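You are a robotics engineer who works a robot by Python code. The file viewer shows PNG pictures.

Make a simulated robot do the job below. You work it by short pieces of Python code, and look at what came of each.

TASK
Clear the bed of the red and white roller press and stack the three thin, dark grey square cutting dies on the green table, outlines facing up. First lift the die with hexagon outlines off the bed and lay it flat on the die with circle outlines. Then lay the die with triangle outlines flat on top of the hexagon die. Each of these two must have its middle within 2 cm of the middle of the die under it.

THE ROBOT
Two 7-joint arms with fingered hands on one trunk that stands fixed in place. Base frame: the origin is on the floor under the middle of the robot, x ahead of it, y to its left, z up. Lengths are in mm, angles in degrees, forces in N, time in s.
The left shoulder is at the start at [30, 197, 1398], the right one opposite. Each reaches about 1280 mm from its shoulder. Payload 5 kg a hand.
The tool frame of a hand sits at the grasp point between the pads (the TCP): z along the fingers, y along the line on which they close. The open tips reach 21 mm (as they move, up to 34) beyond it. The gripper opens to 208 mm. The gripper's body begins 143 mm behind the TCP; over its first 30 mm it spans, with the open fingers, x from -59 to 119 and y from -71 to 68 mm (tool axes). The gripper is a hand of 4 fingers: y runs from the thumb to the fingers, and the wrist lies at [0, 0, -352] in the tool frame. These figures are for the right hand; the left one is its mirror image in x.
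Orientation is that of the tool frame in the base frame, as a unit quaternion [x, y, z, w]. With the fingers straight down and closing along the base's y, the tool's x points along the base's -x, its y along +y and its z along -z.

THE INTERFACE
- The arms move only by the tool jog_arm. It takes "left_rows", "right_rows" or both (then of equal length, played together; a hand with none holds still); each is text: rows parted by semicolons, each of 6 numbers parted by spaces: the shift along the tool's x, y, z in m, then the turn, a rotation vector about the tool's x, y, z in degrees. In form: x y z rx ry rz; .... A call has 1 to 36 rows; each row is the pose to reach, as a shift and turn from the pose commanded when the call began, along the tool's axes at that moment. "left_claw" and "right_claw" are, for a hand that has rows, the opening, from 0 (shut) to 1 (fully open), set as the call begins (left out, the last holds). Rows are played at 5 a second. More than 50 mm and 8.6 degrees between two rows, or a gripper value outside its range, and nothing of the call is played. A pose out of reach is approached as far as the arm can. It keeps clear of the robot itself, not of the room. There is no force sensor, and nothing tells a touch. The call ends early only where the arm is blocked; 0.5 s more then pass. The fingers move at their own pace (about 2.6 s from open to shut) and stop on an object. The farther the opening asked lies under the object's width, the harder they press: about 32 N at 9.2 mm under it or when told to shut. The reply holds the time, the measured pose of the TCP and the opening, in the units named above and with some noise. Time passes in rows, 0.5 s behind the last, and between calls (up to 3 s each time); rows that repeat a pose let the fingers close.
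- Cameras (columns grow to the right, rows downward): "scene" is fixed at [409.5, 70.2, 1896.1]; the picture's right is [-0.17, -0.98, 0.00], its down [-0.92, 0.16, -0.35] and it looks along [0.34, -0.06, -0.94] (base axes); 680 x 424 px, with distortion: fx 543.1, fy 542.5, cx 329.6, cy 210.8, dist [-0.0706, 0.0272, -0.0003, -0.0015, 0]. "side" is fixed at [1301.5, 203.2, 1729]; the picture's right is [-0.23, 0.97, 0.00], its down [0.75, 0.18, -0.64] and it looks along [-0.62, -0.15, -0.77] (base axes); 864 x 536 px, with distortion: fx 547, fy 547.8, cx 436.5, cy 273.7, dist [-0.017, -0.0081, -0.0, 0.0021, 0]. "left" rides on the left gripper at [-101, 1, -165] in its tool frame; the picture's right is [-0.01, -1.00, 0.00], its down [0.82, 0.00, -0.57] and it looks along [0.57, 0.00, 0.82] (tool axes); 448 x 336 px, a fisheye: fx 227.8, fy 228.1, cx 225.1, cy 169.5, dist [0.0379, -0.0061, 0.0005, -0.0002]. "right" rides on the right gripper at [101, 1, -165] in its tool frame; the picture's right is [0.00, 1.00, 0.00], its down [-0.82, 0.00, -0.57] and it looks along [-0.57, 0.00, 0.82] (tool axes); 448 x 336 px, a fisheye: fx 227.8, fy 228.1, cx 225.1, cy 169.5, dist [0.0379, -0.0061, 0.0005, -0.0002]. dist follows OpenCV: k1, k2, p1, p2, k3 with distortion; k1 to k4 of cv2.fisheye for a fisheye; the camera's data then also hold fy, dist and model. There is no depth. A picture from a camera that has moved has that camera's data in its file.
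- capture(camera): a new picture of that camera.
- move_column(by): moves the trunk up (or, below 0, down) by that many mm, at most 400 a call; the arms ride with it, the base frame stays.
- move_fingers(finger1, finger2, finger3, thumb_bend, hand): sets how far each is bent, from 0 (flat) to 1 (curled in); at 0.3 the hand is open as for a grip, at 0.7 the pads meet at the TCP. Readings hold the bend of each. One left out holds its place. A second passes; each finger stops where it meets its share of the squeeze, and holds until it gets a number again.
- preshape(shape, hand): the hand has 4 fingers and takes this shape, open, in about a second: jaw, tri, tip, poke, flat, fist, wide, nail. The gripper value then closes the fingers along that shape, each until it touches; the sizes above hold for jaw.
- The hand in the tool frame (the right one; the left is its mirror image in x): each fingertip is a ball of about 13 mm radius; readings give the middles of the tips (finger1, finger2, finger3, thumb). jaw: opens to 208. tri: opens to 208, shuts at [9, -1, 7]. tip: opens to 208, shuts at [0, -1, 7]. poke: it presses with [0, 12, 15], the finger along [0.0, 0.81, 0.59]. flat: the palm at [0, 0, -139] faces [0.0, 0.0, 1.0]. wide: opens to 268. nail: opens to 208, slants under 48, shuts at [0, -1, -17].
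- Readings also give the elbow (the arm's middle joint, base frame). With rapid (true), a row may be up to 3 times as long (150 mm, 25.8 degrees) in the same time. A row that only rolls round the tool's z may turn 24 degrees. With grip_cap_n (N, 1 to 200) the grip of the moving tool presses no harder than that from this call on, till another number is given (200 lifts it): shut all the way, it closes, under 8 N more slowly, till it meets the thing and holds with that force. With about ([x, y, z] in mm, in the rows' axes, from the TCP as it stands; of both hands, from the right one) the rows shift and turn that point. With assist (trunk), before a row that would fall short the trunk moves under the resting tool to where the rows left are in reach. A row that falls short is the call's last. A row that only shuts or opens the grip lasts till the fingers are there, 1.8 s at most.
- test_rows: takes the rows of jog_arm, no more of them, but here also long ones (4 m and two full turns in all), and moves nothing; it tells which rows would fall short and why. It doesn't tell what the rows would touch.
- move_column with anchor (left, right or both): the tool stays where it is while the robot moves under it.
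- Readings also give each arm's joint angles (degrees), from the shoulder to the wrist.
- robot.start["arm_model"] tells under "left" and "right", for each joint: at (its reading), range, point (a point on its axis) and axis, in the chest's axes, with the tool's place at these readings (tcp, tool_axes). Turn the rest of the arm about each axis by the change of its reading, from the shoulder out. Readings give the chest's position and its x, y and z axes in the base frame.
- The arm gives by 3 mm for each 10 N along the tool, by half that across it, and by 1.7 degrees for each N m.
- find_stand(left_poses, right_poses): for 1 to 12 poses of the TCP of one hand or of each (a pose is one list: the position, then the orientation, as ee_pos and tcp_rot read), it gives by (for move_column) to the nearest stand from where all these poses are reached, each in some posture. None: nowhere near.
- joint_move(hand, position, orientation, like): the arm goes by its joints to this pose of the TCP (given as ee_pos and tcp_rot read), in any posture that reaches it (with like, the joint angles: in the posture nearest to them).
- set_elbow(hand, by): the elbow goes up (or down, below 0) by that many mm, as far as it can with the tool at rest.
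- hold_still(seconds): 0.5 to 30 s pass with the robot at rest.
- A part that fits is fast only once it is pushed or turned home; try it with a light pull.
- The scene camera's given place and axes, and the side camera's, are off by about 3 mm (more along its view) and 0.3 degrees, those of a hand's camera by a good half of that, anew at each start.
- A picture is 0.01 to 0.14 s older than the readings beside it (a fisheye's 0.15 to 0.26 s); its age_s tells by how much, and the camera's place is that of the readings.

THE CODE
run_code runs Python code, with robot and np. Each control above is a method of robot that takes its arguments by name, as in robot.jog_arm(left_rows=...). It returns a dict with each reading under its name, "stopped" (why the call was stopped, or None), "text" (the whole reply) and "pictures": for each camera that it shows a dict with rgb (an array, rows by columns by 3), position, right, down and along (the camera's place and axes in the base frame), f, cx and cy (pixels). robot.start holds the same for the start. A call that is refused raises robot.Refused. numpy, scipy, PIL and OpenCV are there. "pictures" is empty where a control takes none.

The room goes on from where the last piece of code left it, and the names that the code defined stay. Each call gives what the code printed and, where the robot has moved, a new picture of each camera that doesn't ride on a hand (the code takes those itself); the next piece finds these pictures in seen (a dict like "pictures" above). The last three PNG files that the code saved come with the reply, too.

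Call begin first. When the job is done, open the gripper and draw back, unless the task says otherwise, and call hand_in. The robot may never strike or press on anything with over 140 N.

Request:
begin()

```text
The code runs in /workdir/runs/start0.
time: 0.0
left_ee_pos: [693.9, 291.9, 1222.3]
left_tcp_rot: [0.001, 1.0, 0.001, -0.001]
left_finger_gap: 207.9
left_shape: jaw
left_bend: [0.3, 0.3, 0.3, 0.3]
left_fingertips: [[-36.8, 117.0, 8.6], [0.3, 117.5, 8.0], [36.7, 116.8, 7.9], [-0.5, -120.2, 6.4]]
left_joint angles: [-1.7, 28.0, -5.6, 94.5, -20.6, 57.9, 97.8]
left_elbow: [290.9, 330.7, 1776.7]
right_ee_pos: [738.0, -187.3, 1129.1]
right_tcp_rot: [0.0, 1.0, -0.001, -0.001]
right_finger_gap: 208.1
right_shape: jaw
right_bend: [0.3, 0.3, 0.3, 0.3]
right_fingertips: [[37.3, 115.6, 8.9], [-0.6, 116.3, 8.9], [-36.4, 116.7, 9.1], [-0.5, -119.5, 5.7]]
right_joint angles: [-11.9, 40.8, -12.6, 90.9, -15.4, 50.6, -77.9]
right_elbow: [366.7, -254.2, 1734.4]
trunk travel left (down, up): [-250.0, 240.0]
chest position: [5.8, 1.1, 1394.8]
chest axes: [[1.0, -0.0002, -0.0043], [0.0002, 1.0, -0.0005], [0.0043, 0.0005, 1.0]]
at 0 s; pictures: scene, side
```

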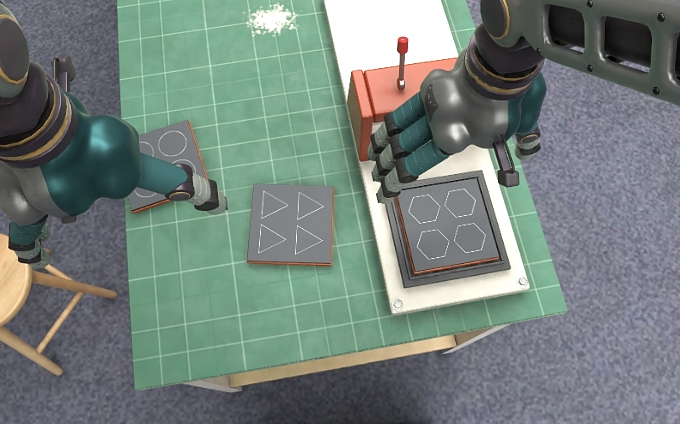

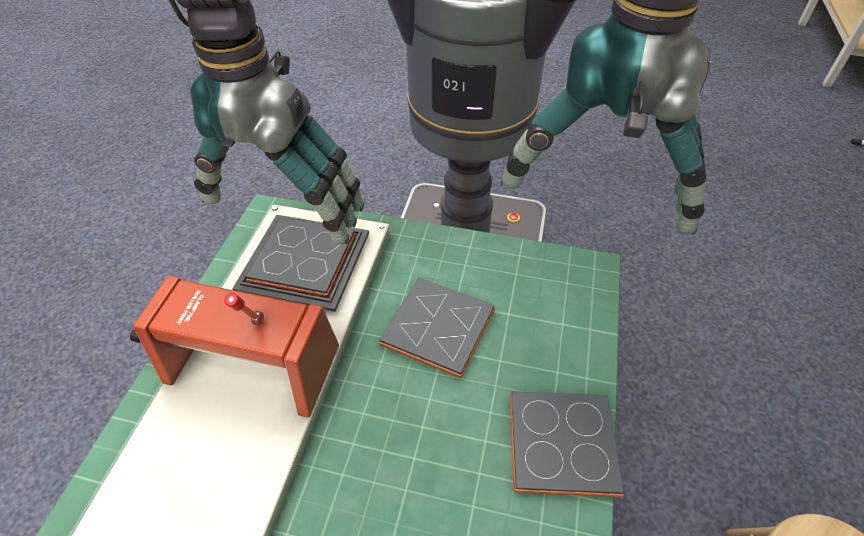

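```python
import cv2, json
from PIL import Image
print(robot.start.keys())
for k,v in robot.start['pictures'].items():
    print(k,{a:b for a,b in v.items() if a!='rgb'})
print(robot.start['arm_model'])
P={}
for c in ['scene','side','left','right']:
    r=robot.capture(camera=c); P[c]=r['pictures'][c]
    print(c,{a:b for a,b in P[c].items() if a!='rgb'})
def crop(p,x0,y0,x1,y1,s,fn):
    im=p['rgb'][y0:y1,x0:x1]
    im=cv2.resize(im,None,fx=s,fy=s,interpolation=cv2.INTER_CUBIC)
    Image.fromarray(im).save(fn)
crop(P['scene'],230,150,550,330,4,'a.png')
crop(P['side'],220,190,640,510,3,'b.png')
Image.fromarray(cv2.resize(np.hstack([P['left']['rgb'],P['right']['rgb']]),None,fx=1.8,fy=1.8,interpolation=cv2.INTER_CUBIC)).save('c.png')
```

```text
dict_keys(['stopped', 'text', 'time', 'left_ee_pos', 'left_tcp_rot', 'left_finger_gap', 'left_shape', 'left_bend', 'left_fingertips', 'left_joint angles', 'left_elbow', 'right_ee_pos', 'right_tcp_rot', 'right_finger_gap', 'right_shape', 'right_bend', 'right_fingertips', 'right_joint angles', 'right_elbow', 'trunk travel left (down, up)', 'chest position', 'chest axes', 'pictures', 'arm_model'])
scene {'position': array([ 409.5,   70.2, 1896.1]), 'right': array([-0.1746, -0.9846,  0.    ]), 'down': array([-0.9228,  0.1636, -0.3487]), 'along': array([ 0.3433, -0.0609, -0.9372]), 'f': 543.1, 'cx': 329.6, 'cy': 210.8, 'fy': 542.5, 'dist': array([-0.0706,  0.0272, -0.0003, -0.0015,  0.    ]), 'model': 'radial', 'age_s': 0.047}
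right {'position': array([ 637.7, -187. , 1295.1]), 'right': array([4.6e-03, 1.0e+00, 1.0e-04]), 'down': array([ 0.8212, -0.0039,  0.5705]), 'along': array([ 0.5706, -0.0025, -0.8212]), 'f': 227.8, 'cx': 225.1, 'cy': 169.5, 'fy': 228.1, 'dist': array([ 0.0379, -0.0061,  0.0005, -0.0002]), 'model': 'fisheye', 'age_s': 0.208}
left {'position': array([ 794.6,  293.1, 1385.7]), 'right': array([ 4.e-03, -1.e+00, -1.e-04]), 'down': array([-0.8207, -0.0033,  0.5714]), 'along': array([-0.5714, -0.0021, -0.8207]), 'f': 227.8, 'cx': 225.1, 'cy': 169.5, 'fy': 228.1, 'dist': array([ 0.0379, -0.0061,  0.0005, -0.0002]), 'model': 'fisheye', 'age_s': 0.187}
side {'position': array([1301.5,  203.2, 1729. ]), 'right': array([-0.2295,  0.9733,  0.    ]), 'down': array([ 0.7501,  0.1769, -0.6373]), 'along': array([-0.6202, -0.1463, -0.7706]), 'f': 547.0, 'cx': 436.5, 'cy': 273.7, 'fy': 547.8, 'dist': array([-0.017 , -0.0081, -0.    ,  0.0021,  0.    ]), 'model': 'radial', 'age_s': 0.035}
{'left': {'at': [-1.73, 27.98, -5.6, 94.53, -20.63, 57.94, 97.8], 'range': [[-129.0, 129.0], [-84.0, 118.0], [-147.0, 147.0], [2.0, 147.0], [-164.0, 164.0], [-115.0, 115.0], [-172.0, 172.0]], 'point': [[24.7, 135.2, -165.3], [23.9, 196.2, 1.9], [90.7, 237.6, 122.0], [284.7, 330.4, 382.4], [426.9, 326.1, 342.7], [680.3, 291.3, 185.4], [680.9, 291.4, 115.4]], 'axis': [[-0.0041, 0.3424, 0.9396], [0.0317, 0.9391, -0.3421], [-0.4654, -0.2891, -0.8366], [-0.0547, 0.9528, -0.2988], [-0.8439, 0.1159, 0.5239], [0.1369, 0.9906, 0.0014], [-0.0083, -0.0003, 1.0]], 'slides': [False, False, False, False, False, False, False], 'tcp': [683.2, 291.4, -166.8], 'tool_axes': [[-1.0, 0.0011, -0.0083], [0.0011, 1.0, 0.0003], [0.0083, 0.0003, -1.0]]}, 'right': {'at': [-11.86, 40.83, -12.62, 90.87, -15.37, 50.61, -77.87], 'range':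 [[-129.0, 129.0], [-84.0, 118.0], [-147.0, 147.0], [2.0, 147.0], [-164.0, 164.0], [-115.0, 115.0], [-172.0, 172.0]], 'point': [[24.7, -136.5, -165.4], [23.9, -197.6, 1.7], [115.3, -216.8, 110.7], [361.7, -254.6, 338.5], [497.1, -237.3, 282.0], [725.4, -188.4, 93.2], [726.0, -188.3, 23.2]], 'axis': [[0.0041, 0.3434, -0.9392], [-0.2069, 0.9192, 0.3352], [0.6366, -0.1337, 0.7596], [-0.0397, 0.9779, 0.2053], [0.7605, 0.1628, -0.6286], [-0.21, 0.9777, -0.0009], [0.0077, 0.0008, -1.0]], 'slides': [False, False, False, False, False, False, False], 'tcp': [728.1, -188.1, -258.9], 'tool_axes': [[-1.0, 0.0001, -0.0077], [0.0001, 1.0, 0.0008], [0.0077, 0.0008, -1.0]]}}
scene {'position': array([ 409.5,   70.2, 1896.1]), 'right': array([-0.1746, -0.9846,  0.    ]), 'down': array([-0.9228,  0.1636, -0.3487]), 'along': array([ 0.3433, -0.0609, -0.9372]), 'f': 543.1, 'cx': 329.6, 'cy': 210.8, 'fy': 542.5, 'dist': array([-0.0706,  0.0272, -0.0003, -0.0015,  0.    ]), 'model': 'radial', 'age_s': 0.047}
side {'position': array([1301.5,  203.2, 1729. ]), 'right': array([-0.2295,  0.9733,  0.    ]), 'down': array([ 0.7501,  0.1769, -0.6373]), 'along': array([-0.6202, -0.1463, -0.7706]), 'f': 547.0, 'cx': 436.5, 'cy': 273.7, 'fy': 547.8, 'dist': array([-0.017 , -0.0081, -0.    ,  0.0021,  0.    ]), 'model': 'radial', 'age_s': 0.035}
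left {'position': array([ 794.6,  293.1, 1385.7]), 'right': array([ 4.e-03, -1.e+00, -1.e-04]), 'down': array([-0.8207, -0.0033,  0.5714]), 'along': array([-0.5714, -0.0021, -0.8207]), 'f': 227.8, 'cx': 225.1, 'cy': 169.5, 'fy': 228.1, 'dist': array([ 0.0379, -0.0061,  0.0005, -0.0002]), 'model': 'fisheye', 'age_s': 0.187}
right {'position': array([ 637.7, -187. , 1295.1]), 'right': array([4.6e-03, 1.0e+00, 1.0e-04]), 'down': array([ 0.8212, -0.0039,  0.5705]), 'along': array([ 0.5706, -0.0025, -0.8212]), 'f': 227.8, 'cx': 225.1, 'cy': 169.5, 'fy': 228.1, 'dist': array([ 0.0379, -0.0061,  0.0005, -0.0002]), 'model': 'fisheye', 'age_s': 0.208}
at 0 s; pictures: a.png, b.png, c.png
```

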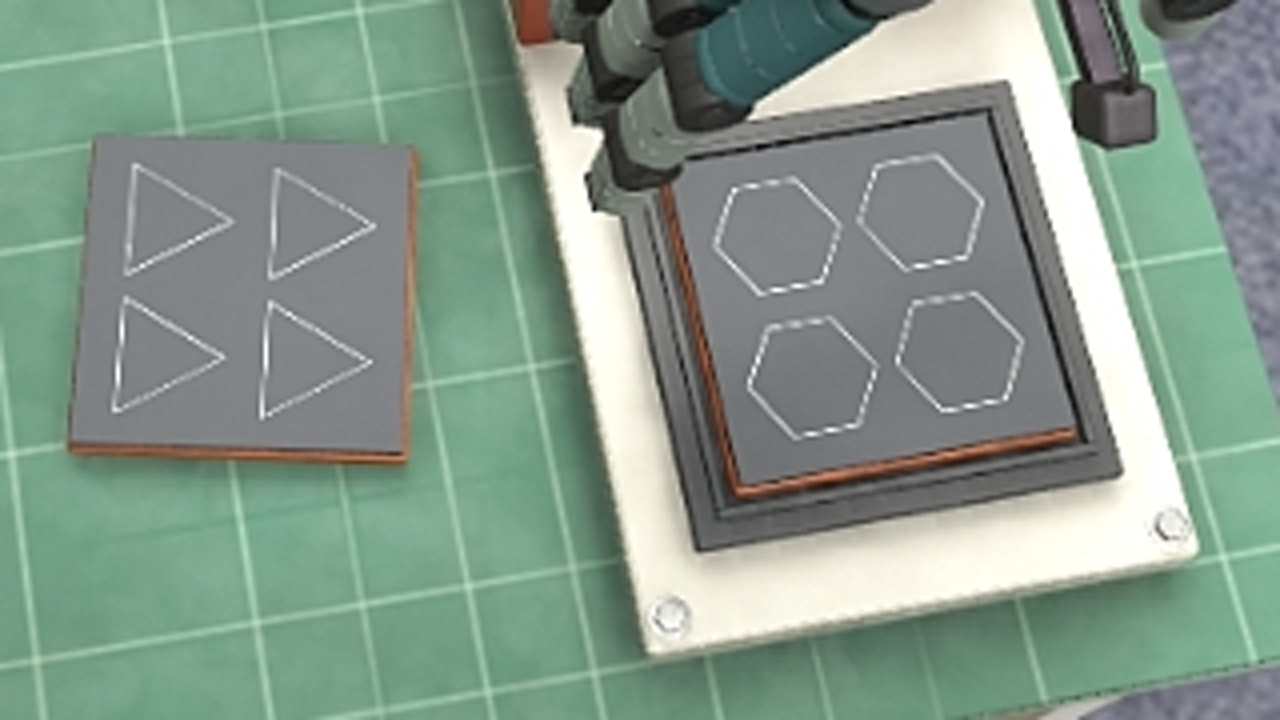

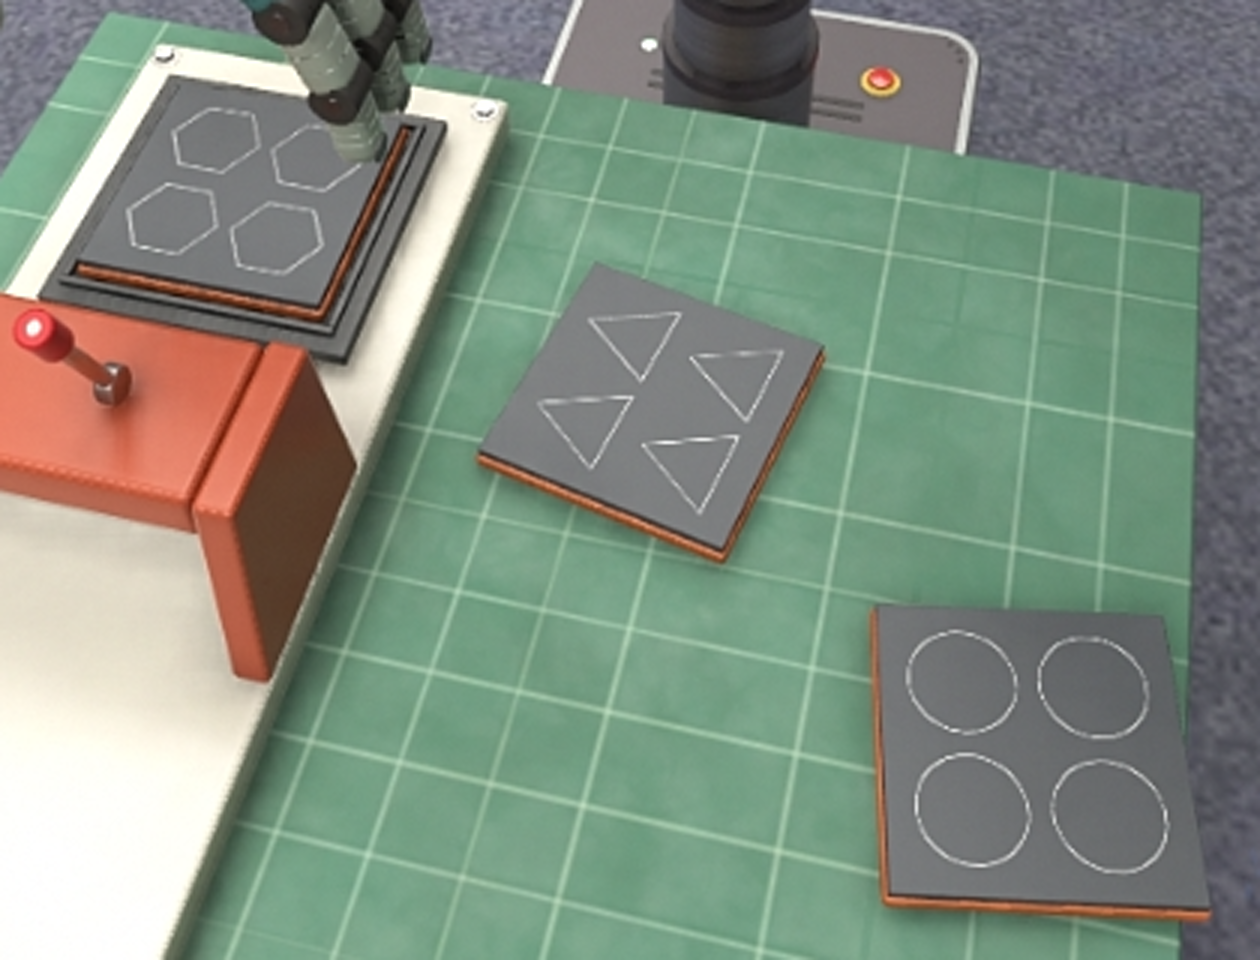

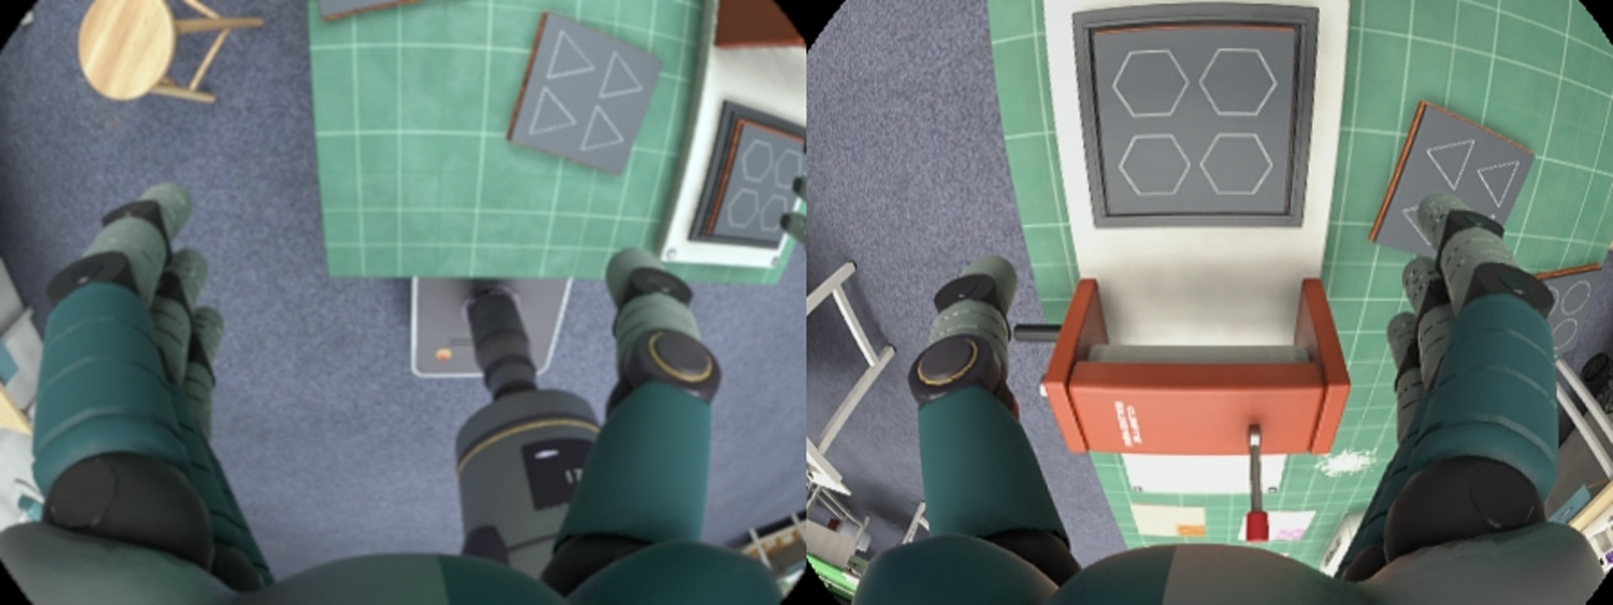

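```python
from scipy.spatial.transform import Rotation as Rot
from scipy.optimize import least_squares
np.set_printoptions(precision=1,suppress=True,linewidth=150)
def K(p): return np.array([[p['f'],0,p['cx']],[0,p['fy'],p['cy']],[0,0,1.]])
def Rc(p):
    R=np.array([p['right'],p['down'],p['along']]).T
    u,s,vt=np.linalg.svd(R); return u@vt
def ray(p,uv):
    uv=np.array(uv,float).reshape(-1,1,2)
    if p['model']=='fisheye': n=cv2.fisheye.undistortPoints(uv,K(p),np.array(p['dist'],float))
    else: n=cv2.undistortPoints(uv,K(p),np.array(p['dist'],float))
    d=np.c_[n.reshape(-1,2),np.ones(len(uv))]@Rc(p).T
    return d/np.linalg.norm(d,axis=1,keepdims=True)
def proj(p,X):
    X=(np.array(X,float).reshape(-1,3)-p['position'])@Rc(p)
    if p['model']=='fisheye': uv,_=cv2.fisheye.projectPoints(X.reshape(-1,1,3),np.zeros(3),np.zeros(3),K(p),np.array(p['dist'],float))
    else: uv,_=cv2.projectPoints(X,np.zeros(3),np.zeros(3),K(p),np.array(p['dist'],float))
    return uv.reshape(-1,2)
def onz(p,uv,z):
    d=ray(p,uv); t=(z-p['position'][2])/d[:,2]; return p['position']+d*t[:,None]
def tri(obs):
    A=np.zeros((3,3));b=np.zeros(3)
    for p,uv in obs:
        d=ray(p,uv)[0]; M=np.eye(3)-np.outer(d,d); A+=M; b+=M@p['position']
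    X=np.linalg.solve(A,b)
    e=[np.linalg.norm((np.eye(3)-np.outer(ray(p,uv)[0],ray(p,uv)[0]))@(X-p['position'])) for p,uv in obs]
    return X,np.array(e)
def sc(u,v): return (P['scene'],(230+(u+.5)/4-.5,150+(v+.5)/4-.5))
def sd(u,v): return (P['side'],(220+(u+.5)/3-.5,190+(v+.5)/3-.5))
def rt(u,v): return (P['right'],((u+.5)/1.8-.5-448,(v+.5)/1.8-.5))
def lf(u,v): return (P['left'],((u+.5)/1.8-.5,(v+.5)/1.8-.5))
print('tri die')
for o in [[sc(95,136),sd(724,546),lf(547,12)],[sc(413,148),sd(479,453),lf(661,63)],[sc(401,451),sd(597,262),lf(622,175)],[sc(69,441),sd(823,347),lf(513,138)]]:
    print(tri(o), tri(o[:2]))
print('hex die')
for o in [[sc(988,114),sd(79,260),rt(1102,213)],[sc(1072,427),sd(178,83),rt(1095,31)],[sc(738,485),sd(404,126),rt(1291,30)]]:
    print(tri(o), tri(o[:2]))
print('tray')
for o in [[sc(1008,82),sd(41,294),rt(1095,226)],[sc(1122,470),sd(169,75),rt(1073,11)],[sc(696,546),sd(446,121),rt(1319,8)]]:
    print(tri(o), tri(o[:2]))
print('bolts')
for o in [[sc(1169,524),sd(164,53)],[sc(669,614),sd(484,108)]]: print(tri(o))
print('table')
print(tri([(P['scene'],(135,389)),(P['side'],(620,254))]),tri([(P['scene'],(567,312)),(P['side'],(257,195))]))
print('lever',tri([(P['scene'],(402.5,44)),(P['side'],(234,301))]))
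print('circle die',tri([(P['scene'],(188,121)),(P['side'],(516,487))]))
```

```text
tri die
(array([849. , 141.8, 921.2]), array([1.8, 3.6, 2. ])) (array([848.4, 140.9, 922.2]), array([2.6, 2.6]))
(array([817.6, -10.8, 914.3]), array([2.1, 3.3, 1.5])) (array([817.9, -11.2, 915.9]), array([2.6, 2.6]))
(array([667.9,  21.5, 920.2]), array([3. , 3.1, 2.2])) (array([666.7,  21.4, 921.1]), array([2.8, 2.8]))
(array([700.4, 171.6, 920.1]), array([4.3, 2.4, 3.2])) (array([698.4, 172.2, 919.6]), array([3., 3.]))
hex die
(array([ 769.1, -280.3,  960.3]), array([3.9, 0.9, 4.7])) (array([ 769.1, -277.6,  960.8]), array([1.5, 1.5]))
(array([ 614.9, -276.5,  961.7]), array([4.3, 4.9, 0.8])) (array([ 614.5, -277.1,  961.4]), array([4.6, 4.6]))
(array([ 615.7, -123.2,  956.5]), array([4.2, 2.3, 3.8])) (array([ 615.1, -121. ,  959. ]), array([2.5, 2.5]))
tray
(array([ 788.9, -297.6,  946.1]), array([1.8, 1.4, 0.6])) (array([ 789.2, -297.1,  946.6]), array([1.6, 1.6]))
(array([ 594.4, -298. ,  945.2]), array([2.8, 3.1, 0.9])) (array([ 593.9, -298.5,  945. ]), array([2.9, 2.9]))
(array([ 594.8, -100.7,  945.7]), array([4.4, 2.9, 2.8])) (array([594. , -99.4, 947.4]), array([3.3, 3.3]))
bolts
(array([ 567.2, -315.9,  937. ]), array([3.1, 3.1]))
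(array([567.8, -82.2, 937.8]), array([3., 3.]))
table
(array([502.8, 397.6, 905.6]), array([2.9, 2.9])) (array([ 500.4, -398.9,  895.5]), array([2.4, 2.4]))
lever (array([ 948.6, -149.3, 1159.4]), array([1.8, 1.8]))
circle die (array([1013.8,  256.8,  917.3]), array([2.5, 2.5]))
at 0 s; pictures: none, as the robot has not moved
```

```python
cc=onz(P['side'],[sd(876,604)[1],sd(1162,616)[1],sd(1209,906)[1],sd(889,895)[1]],919)
print(cc,cc.mean(0),np.linalg.norm(cc-np.roll(cc,1,0),axis=1))
d=cc[1]-cc[0];print(np.degrees(np.arctan2(d[1],d[0])))
def down(yaw):
    # yaw: rotation about base z of the standard fingers-down pose
    return Rot.from_euler('z',yaw,degrees=True)*Rot.from_quat([0,1,0,0])
c=cc.mean(0)
for hand in ['left','right']:
  for nm,pos,y0 in [('circ',[c[0],c[1],950],15),('circ hi',[c[0],c[1],1000],15),('hex',[692,-200,980],0),('tri',[758,81,935],-12)]:
    out=[]
    for k in range(4):
        q=down(y0+90*k).as_quat()
        try:
            r=robot.find_stand(**{hand+'_poses':[list(map(float,pos))+list(map(float,q))]})
            out.append(r['text'])
        except robot.Refused as e: out.append(str(e))
    print(hand,nm,out)
```

```text
[[ 863.   225.8  919. ]
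 [ 834.7  377.7  919. ]
 [ 986.3  405.7  919. ]
 [1016.2  254.4  919. ]] [925.1 315.9 919. ] [155.9 154.5 154.1 154.2]
100.55105148927812
left circ ['by: None', 'by: None', 'by: None', 'by: None']
left circ hi ['by: None', 'by: None', 'by: None', 'by: None']
left hex ['by: 200.0', 'by: 200.0', 'by: 200.0', 'by: 200.0']
left tri ['by: 0.0', 'by: 0.0', 'by: 0.0', 'by: 0.0']
right circ ['by: None', 'by: None', 'by: None', 'by: None']
right circ hi ['by: None', 'by: None', 'by: None', 'by: None']
right hex ['by: 0.0', 'by: 0.0', 'by: 0.0', 'by: 0.0']
right tri ['by: -100.0', 'by: -100.0', 'by: -100.0', 'by: -100.0']
at 0 s; pictures: scene, side
```

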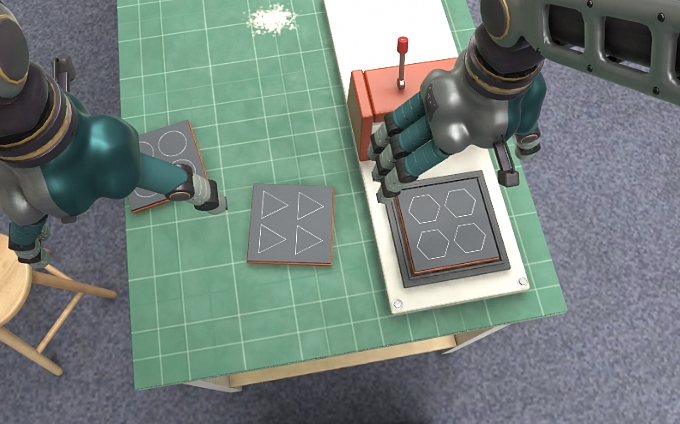

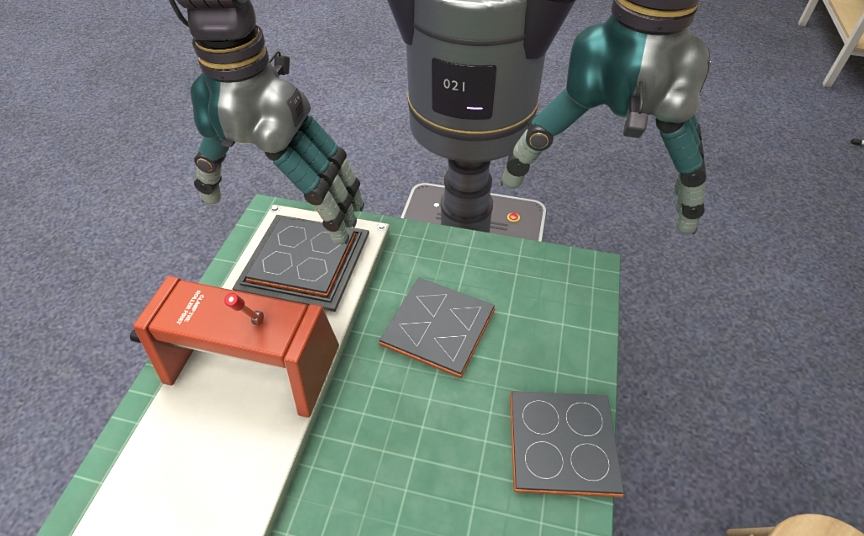

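```python
AM=robot.start['arm_model']
def fk(hand,q):
    m=AM[hand]; R=np.eye(3); t=np.zeros(3); pts=[]
    for i in range(7):
        a=np.array(m['axis'][i]);a=a/np.linalg.norm(a);p=np.array(m['point'][i])
        pts.append(R@p+t)
        Ri=Rot.from_rotvec(a*np.radians(q[i]-m['at'][i])).as_matrix()
        t=R@(p-Ri@p)+t; R=R@Ri
    return R@np.array(m['tcp'])+t, R@np.array(m['tool_axes']).T, np.array(pts)
for e in [2,10,20,30,40,50,60,90]:
    q=list(AM['left']['at']);q[3]=e
    p,R,pts=fk('left',q); print(e,np.linalg.norm(pts[5]-pts[1]))
def fs(hand,poses):
    try: return robot.find_stand(**{hand+'_poses':[list(map(float,p))+list(map(float,R.as_quat())) for p,R in poses]})['text']
    except robot.Refused as e: return str(e)
for x in [860,880,890,900,910,925]:
    print(x,fs('left',[([x,316,950],down(10))]),fs('left',[([x,316,950],down(100))]))
for lean in [2,4,6,8,10,15]:
    L=Rot.from_euler('y',-lean,degrees=True)
    print(lean,fs('left',[([925,316,950],L*down(10))]),fs('left',[([925,316,950],L*down(100))]),fs('left',[([925,316,950],L*down(-80))]))
```

```text
2 921.419260273167
10 924.0686375543736
20 921.0600711804492
30 911.0529426931815
40 894.1237895326524
50 870.4021301437913
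60 840.0695413340679
90 711.9738295117501
860 by: 0.0 by: 0.0
880 by: 0.0 by: 0.0
890 by: 0.0 by: 0.0
900 by: None by: None
910 by: None by: None
925 by: None by: None
2 by: None by: None by: None
4 by: None by: None by: None
6 by: 0.0 by: 0.0 by: 0.0
8 by: 0.0 by: 0.0 by: 0.0
10 by: 0.0 by: 0.0 by: 0.0
15 by: 0.0 by: 0.0 by: 0.0
at 0 s; pictures: scene, side
```

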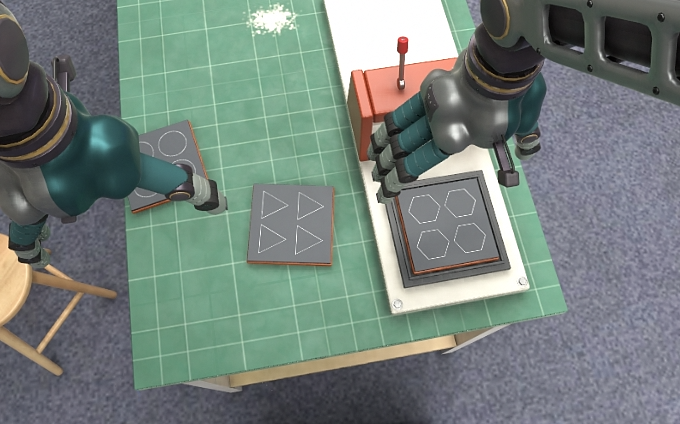

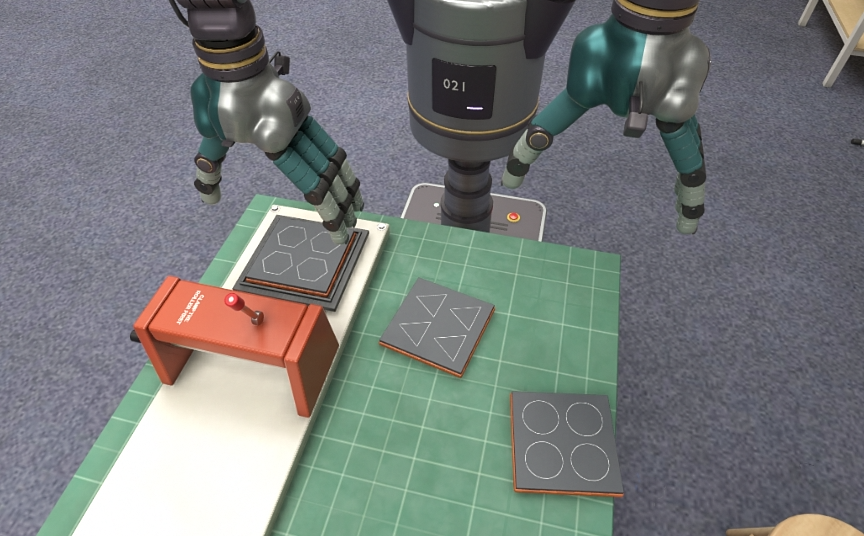

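```python
S={'r':robot.start}
def pose(hand,r=None):
    r=r or S['r']; return np.array(r[hand+'_ee_pos'],float),Rot.from_quat(r[hand+'_tcp_rot'])
CMD={h:pose(h) for h in ['left','right']}
def rows_for(hand,wps,step=30,ang=6,start=None):
    p0,R0=start or CMD[hand]; rows=[]; pa,Ra=p0,R0
    for w in wps:
        pb,Rb=np.array(w[0],float),w[1]
        st=w[2] if len(w)>2 else step
        rv=(Rb*Ra.inv()).as_rotvec()
        n=max(1,int(np.ceil(max(np.linalg.norm(pb-pa)/st,np.degrees(np.linalg.norm(rv))/ang)-1e-6)))
        for i in range(1,n+1):
            p=pa+(pb-pa)*i/n; R=Rot.from_rotvec(rv*i/n)*Ra
            rows.append(list(R0.inv().apply(p-p0)/1000)+list((R0.inv()*R).as_rotvec(degrees=True)))
        pa,Ra=pb,Rb
    return rows
def txt(rows): return '; '.join(' '.join('%.5f'%v for v in r) for r in rows)
def test(hand,wps,**k):
    rows=rows_for(hand,wps,**k)
    try: return robot.test_rows(**{hand+'_rows':txt(rows)})['text']
    except robot.Refused as e: return 'REF '+str(e)
print(test('left',[([925,316,1050],down(10)),([925,316,940],down(10))]))
print(test('left',[([800,316,1000],down(10)),([800,316,940],down(10)),([960,316,940],down(10),10)]))
print(test('left',[([692,0,1222],down(0)),([692,-200,1100],down(0)),([692,-200,970],down(0))]))
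```

```text
every row is in reach
left fingertips at the last pose, as now bent (base frame): [[940.0, 437.0, 933.0], [904.0, 431.0, 933.0], [867.0, 424.0, 933.0], [945.0, 198.0, 936.0]]
left hand would fall short: row 26, 27 (row 26: the arm is stretched; short by 8.0 mm and 0.0 degrees; no clear posture reaches the last pose from here; it does with the tool turned by [3.0, -15.0, 0.0] degrees about the base axes; with assist the robot looks for a place from which the rows are in reach)
left fingertips at the last pose, as now bent (base frame): [[975.0, 437.0, 933.0], [939.0, 431.0, 933.0], [902.0, 425.0, 933.0], [980.0, 198.0, 936.0]]
left hand would fall short: row 15, 16, 17, 18, 19, 20, 21, 22, 23 (row 15: the arm would meet the other arm; short by 19.0 mm and 0.0 degrees; the last pose is in reach with the trunk moved by 200.0 mm; with assist the robot looks for a place from which the rows are in reach)
left fingertips at the last pose, as now bent (base frame): [[729.0, -83.0, 964.0], [692.0, -83.0, 964.0], [655.0, -83.0, 963.0], [692.0, -320.0, 966.0]]
at 0 s; pictures: scene, side
```

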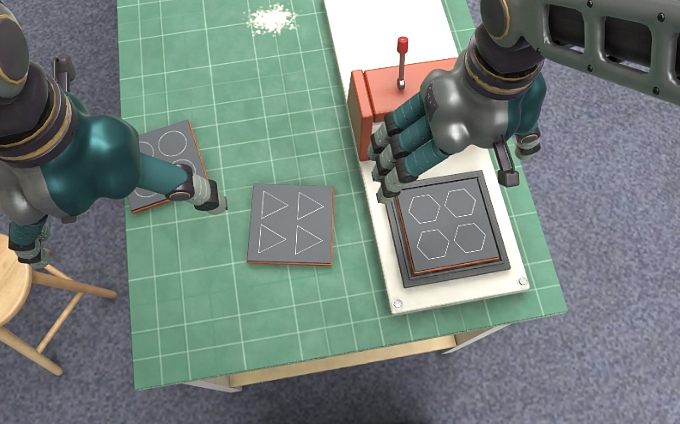

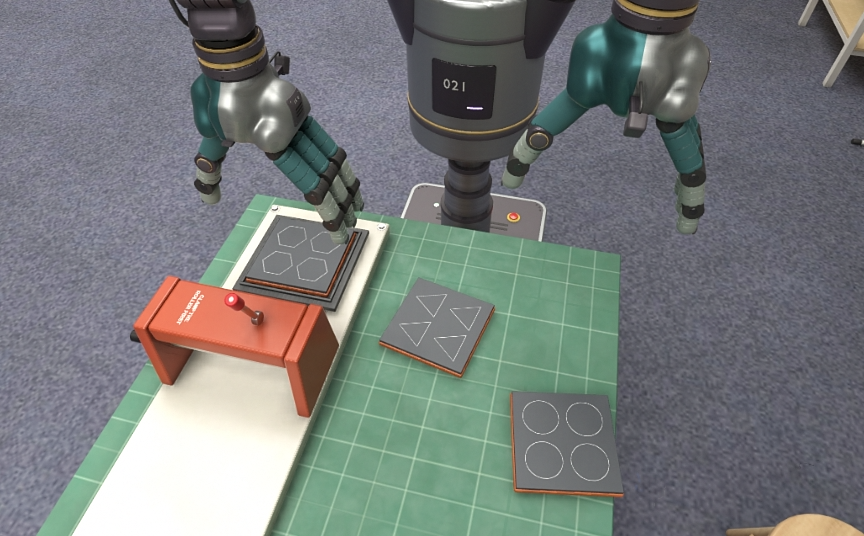

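```python
def show(r,hand):
    print('t',r['time'],'stop',r['stopped'],'pos',r[hand+'_ee_pos'],'gap',r[hand+'_finger_gap'],'bend',r[hand+'_bend'])
    p,R=pose(hand,r); print('  err',p-CMD[hand][0],(R*CMD[hand][1].inv()).as_rotvec(degrees=True),'J',r[hand+'_joint angles'],'elbow',r[hand+'_elbow'],'chest',r['chest position'])
def go(hand,wps,claw=None,hold=0,step=30,ang=6,check=True,**kw):
    rows=rows_for(hand,wps,step=step,ang=ang); rows+= [rows[-1]]*hold
    assert len(rows)<=36,len(rows)
    if check:
        t=robot.test_rows(**{hand+'_rows':txt(rows)})['text']
        if 'every row is in reach' not in t: print(t); raise RuntimeError('not in reach')
    a={hand+'_rows':txt(rows)}
    if claw is not None: a[hand+'_claw']=claw
    r=robot.jog_arm(**a,**kw); S['r']=r
    CMD[hand]=(np.array(wps[-1][0],float),wps[-1][1])
    show(r,hand)
    if r['stopped']: print(r['text']); CMD[hand]=pose(hand)
    return r
def cap(c,fn=None,s=3):
    p=robot.capture(camera=c)['pictures'][c]
    if fn: Image.fromarray(cv2.resize(p['rgb'],None,fx=s,fy=s,interpolation=cv2.INTER_CUBIC)).save(fn)
    return p
V={}
go('right',[([690,-200,1030],down(0))],hold=2)
V['r1']=cap('right','a.png')
go('right',[([620,-200,1030],down(0))],hold=2)
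V['r2']=cap('right','b.png')
```

```text
t 2.0 stop None pos [690.0, -200.2, 1032.3] gap 208.1 bend [0.3, 0.3, 0.3, 0.3]
  err [ 0.  -0.2  2.3] [-0.1  0.1  0. ] J [-9.6, 43.6, -13.7, 100.7, -17.7, 37.6, -76.3] elbow [385.1, -258.0, 1714.6] chest [5.6, 1.0, 1394.9]
t 3.3 stop None pos [619.0, -200.4, 1031.1] gap 208.1 bend [0.3, 0.3, 0.3, 0.3]
  err [-1.  -0.4  1.1] [ 0.  -0.2  0.1] J [-11.8, 38.5, -15.7, 112.6, -20.2, 31.0, -73.1] elbow [355.9, -263.0, 1745.0] chest [5.8, 0.9, 1394.8]
at 3 s; pictures: scene, side, a.png, b.png
```

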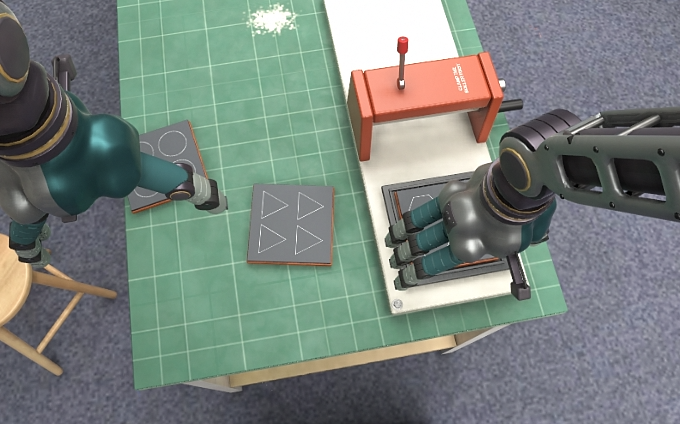

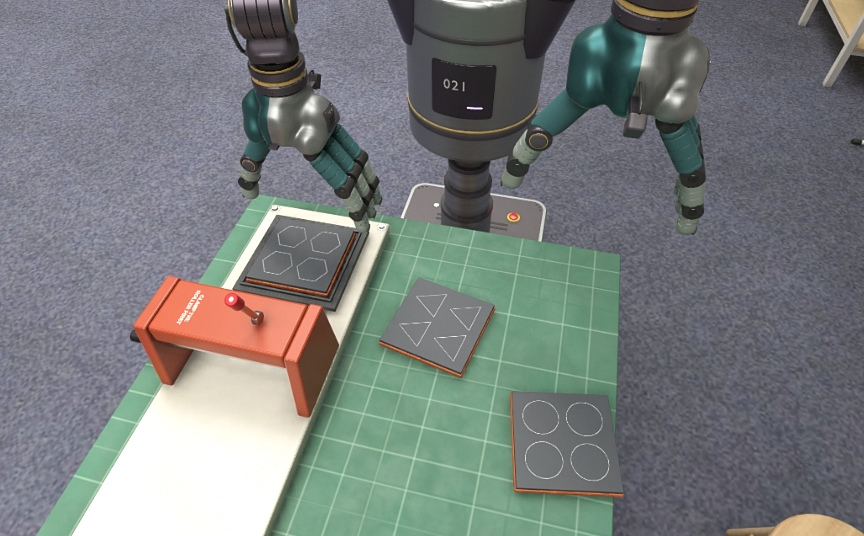

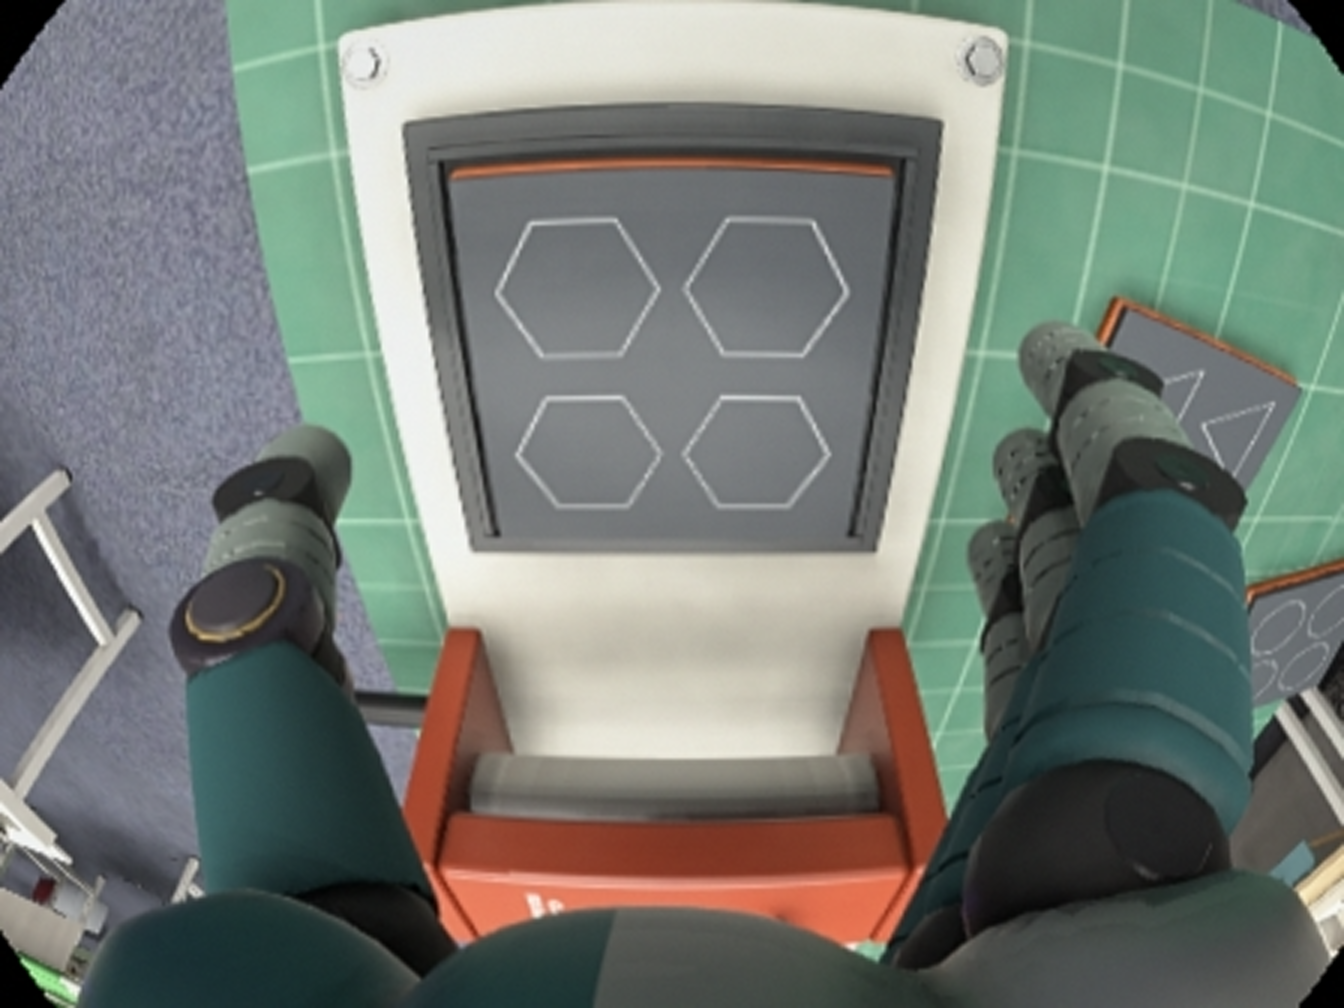

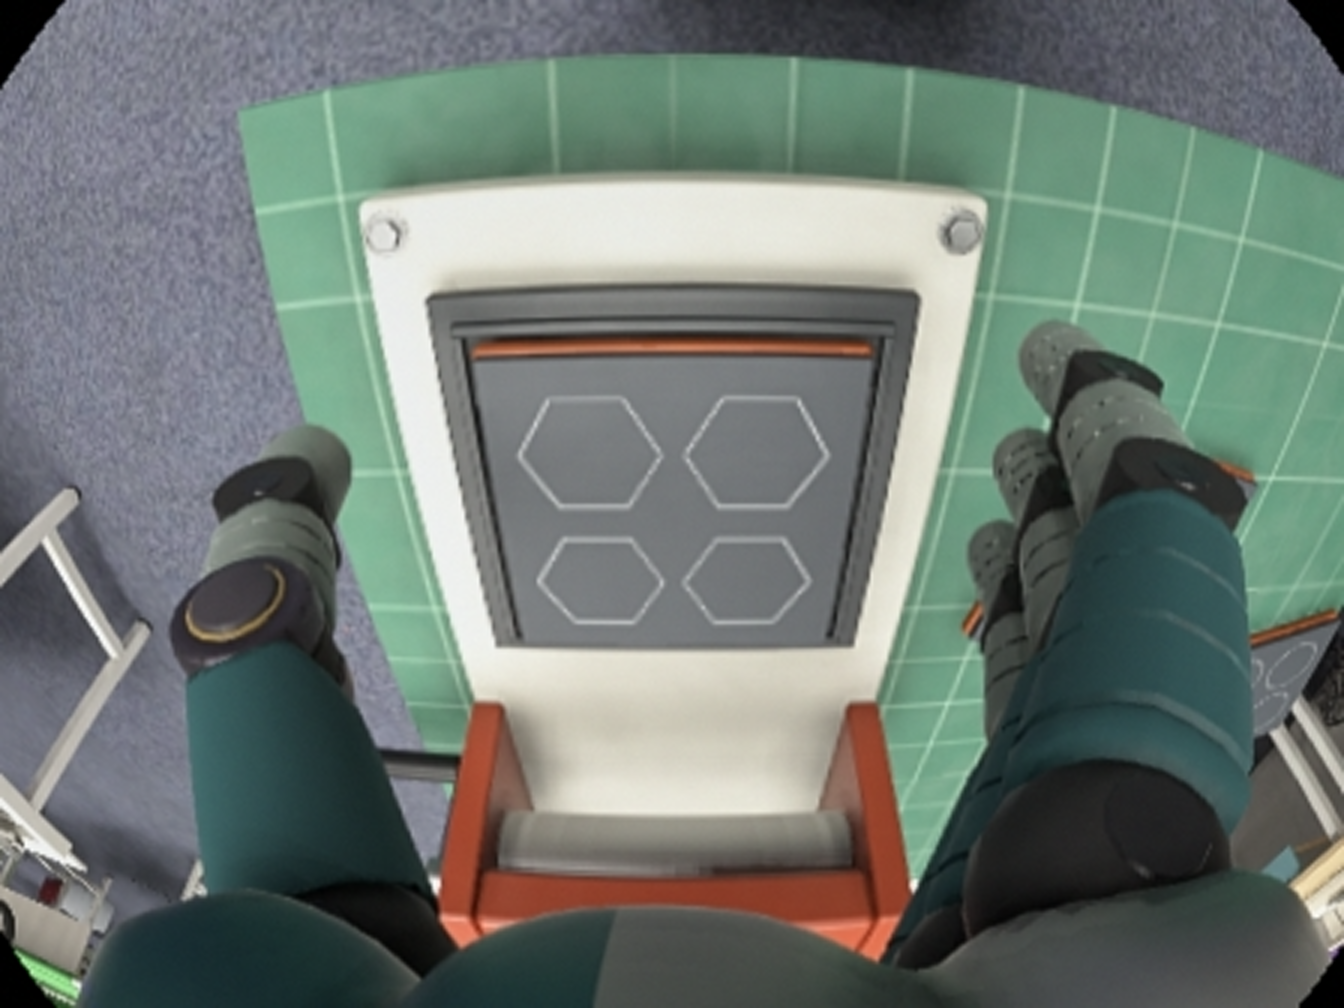

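```python
Rl=Rot.from_euler('y',-35,degrees=True)*down(0)
print(test('right',[([600,-200,1030],Rl),([600,-200,1000],Rl)]))
go('right',[([600,-200,1030],Rl),([600,-200,1005],Rl)],hold=2)
V['r3']=cap('right','a.png')
crop(V['r3'],120,100,330,240,6,'b.png')
```

```text
every row is in reach
right fingertips at the last pose, as now bent (base frame): [[574.0, -84.0, 973.0], [604.0, -84.0, 994.0], [634.0, -84.0, 1016.0], [602.0, -319.0, 996.0]]
t 5.5 stop None pos [599.0, -200.1, 1005.2] gap 208.1 bend [0.3, 0.3, 0.3, 0.3]
  err [-1.  -0.1  0.2] [ 0.1 -0.   0.1] J [-37.0, 51.8, -46.4, 142.9, -16.0, -39.6, -66.3] elbow [363.0, -90.9, 1727.7] chest [5.6, 2.1, 1395.8]
at 5 s; pictures: scene, side, a.png, b.png
```

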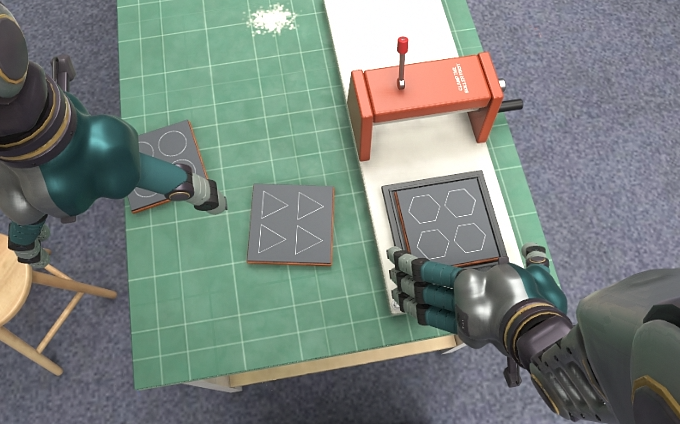

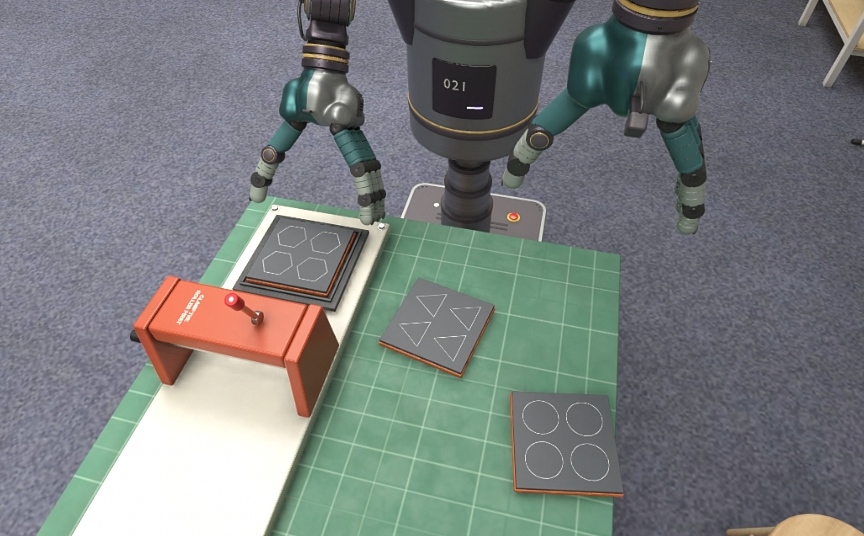

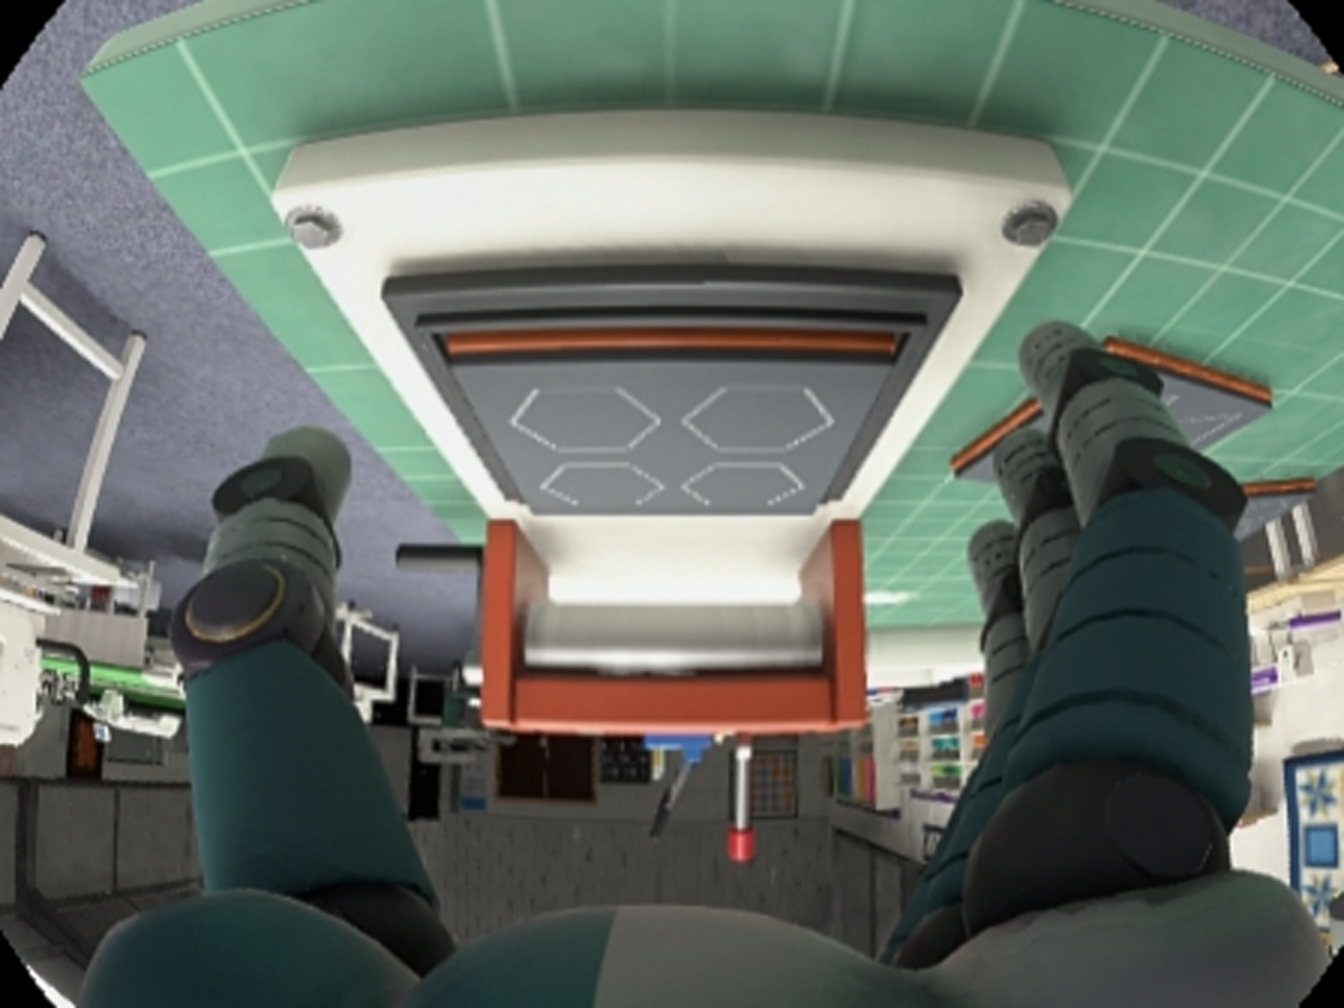

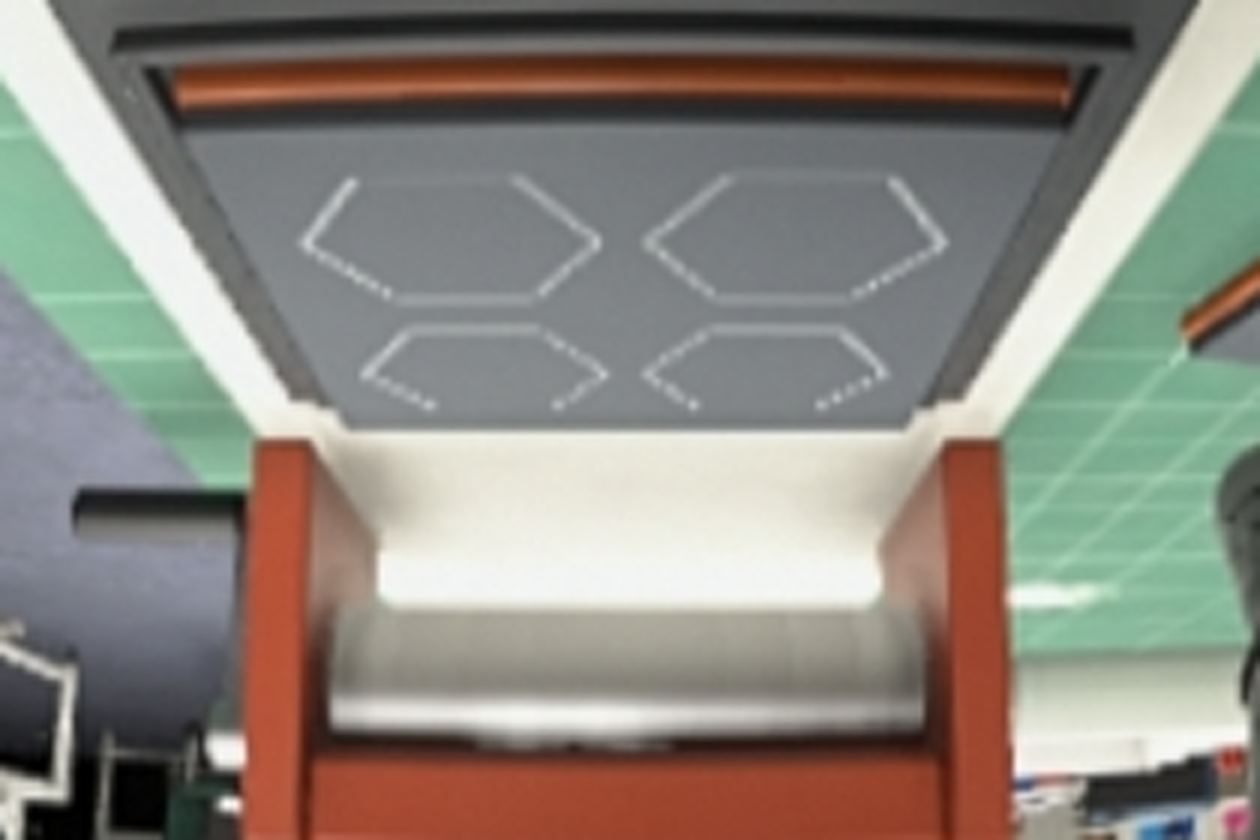

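```python
def profile(p,y=-200,a0=-5,a1=75,n=801):
    # rays in plane y=const; angle from straight down toward +x
    A=np.radians(np.linspace(a0,a1,n)); out=[]
    for dy in np.linspace(-25,25,21):
        t=(p['position'][2]-950)/np.cos(A)
        X=np.c_[p['position'][0]+t*np.sin(A),np.full(n,y+dy),np.full(n,950.)]
        uv=proj(p,X).astype(np.float32)
        out.append(cv2.remap(p['rgb'].astype(np.float32),uv[:,0][None],uv[:,1][None],cv2.INTER_CUBIC)[0])
    return np.degrees(A),np.mean(out,0)
img=np.full((900,1500,3),255,np.uint8)
rng={'r1':(-3,12),'r2':(12,27),'r3':(50,65)}
for i,(k,(a0,a1)) in enumerate(rng.items()):
    A,c=profile(V[k],a0=a0,a1=a1,n=1500)
    img[i*300:i*300+80]=np.clip((c/255)**0.7*330,0,255).astype(np.uint8)[None]
    for ch,col in enumerate([(255,0,0),(0,160,0),(0,0,255)]):
        pts=np.c_[np.arange(1500),i*300+290-np.clip(c[:,ch],0,140)*1.4].astype(np.int32)
        cv2.polylines(img,[pts],False,col,1)
    for a in range(a0,a1+1):
        x=int((a-a0)*100); cv2.line(img,(x,i*300+80),(x,i*300+295),(200,200,200),1); cv2.putText(img,str(a),(x+2,i*300+95),0,.5,(0,0,0))
    print(k,V[k]['position'])
Image.fromarray(img).save('a.png')
```

```text
r1 [ 588.4 -199.6 1197.7]
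r2 [ 518.8 -200.9 1197.9]
r3 [ 421.9 -200.2 1083.4]
at 5 s; pictures: a.png
```

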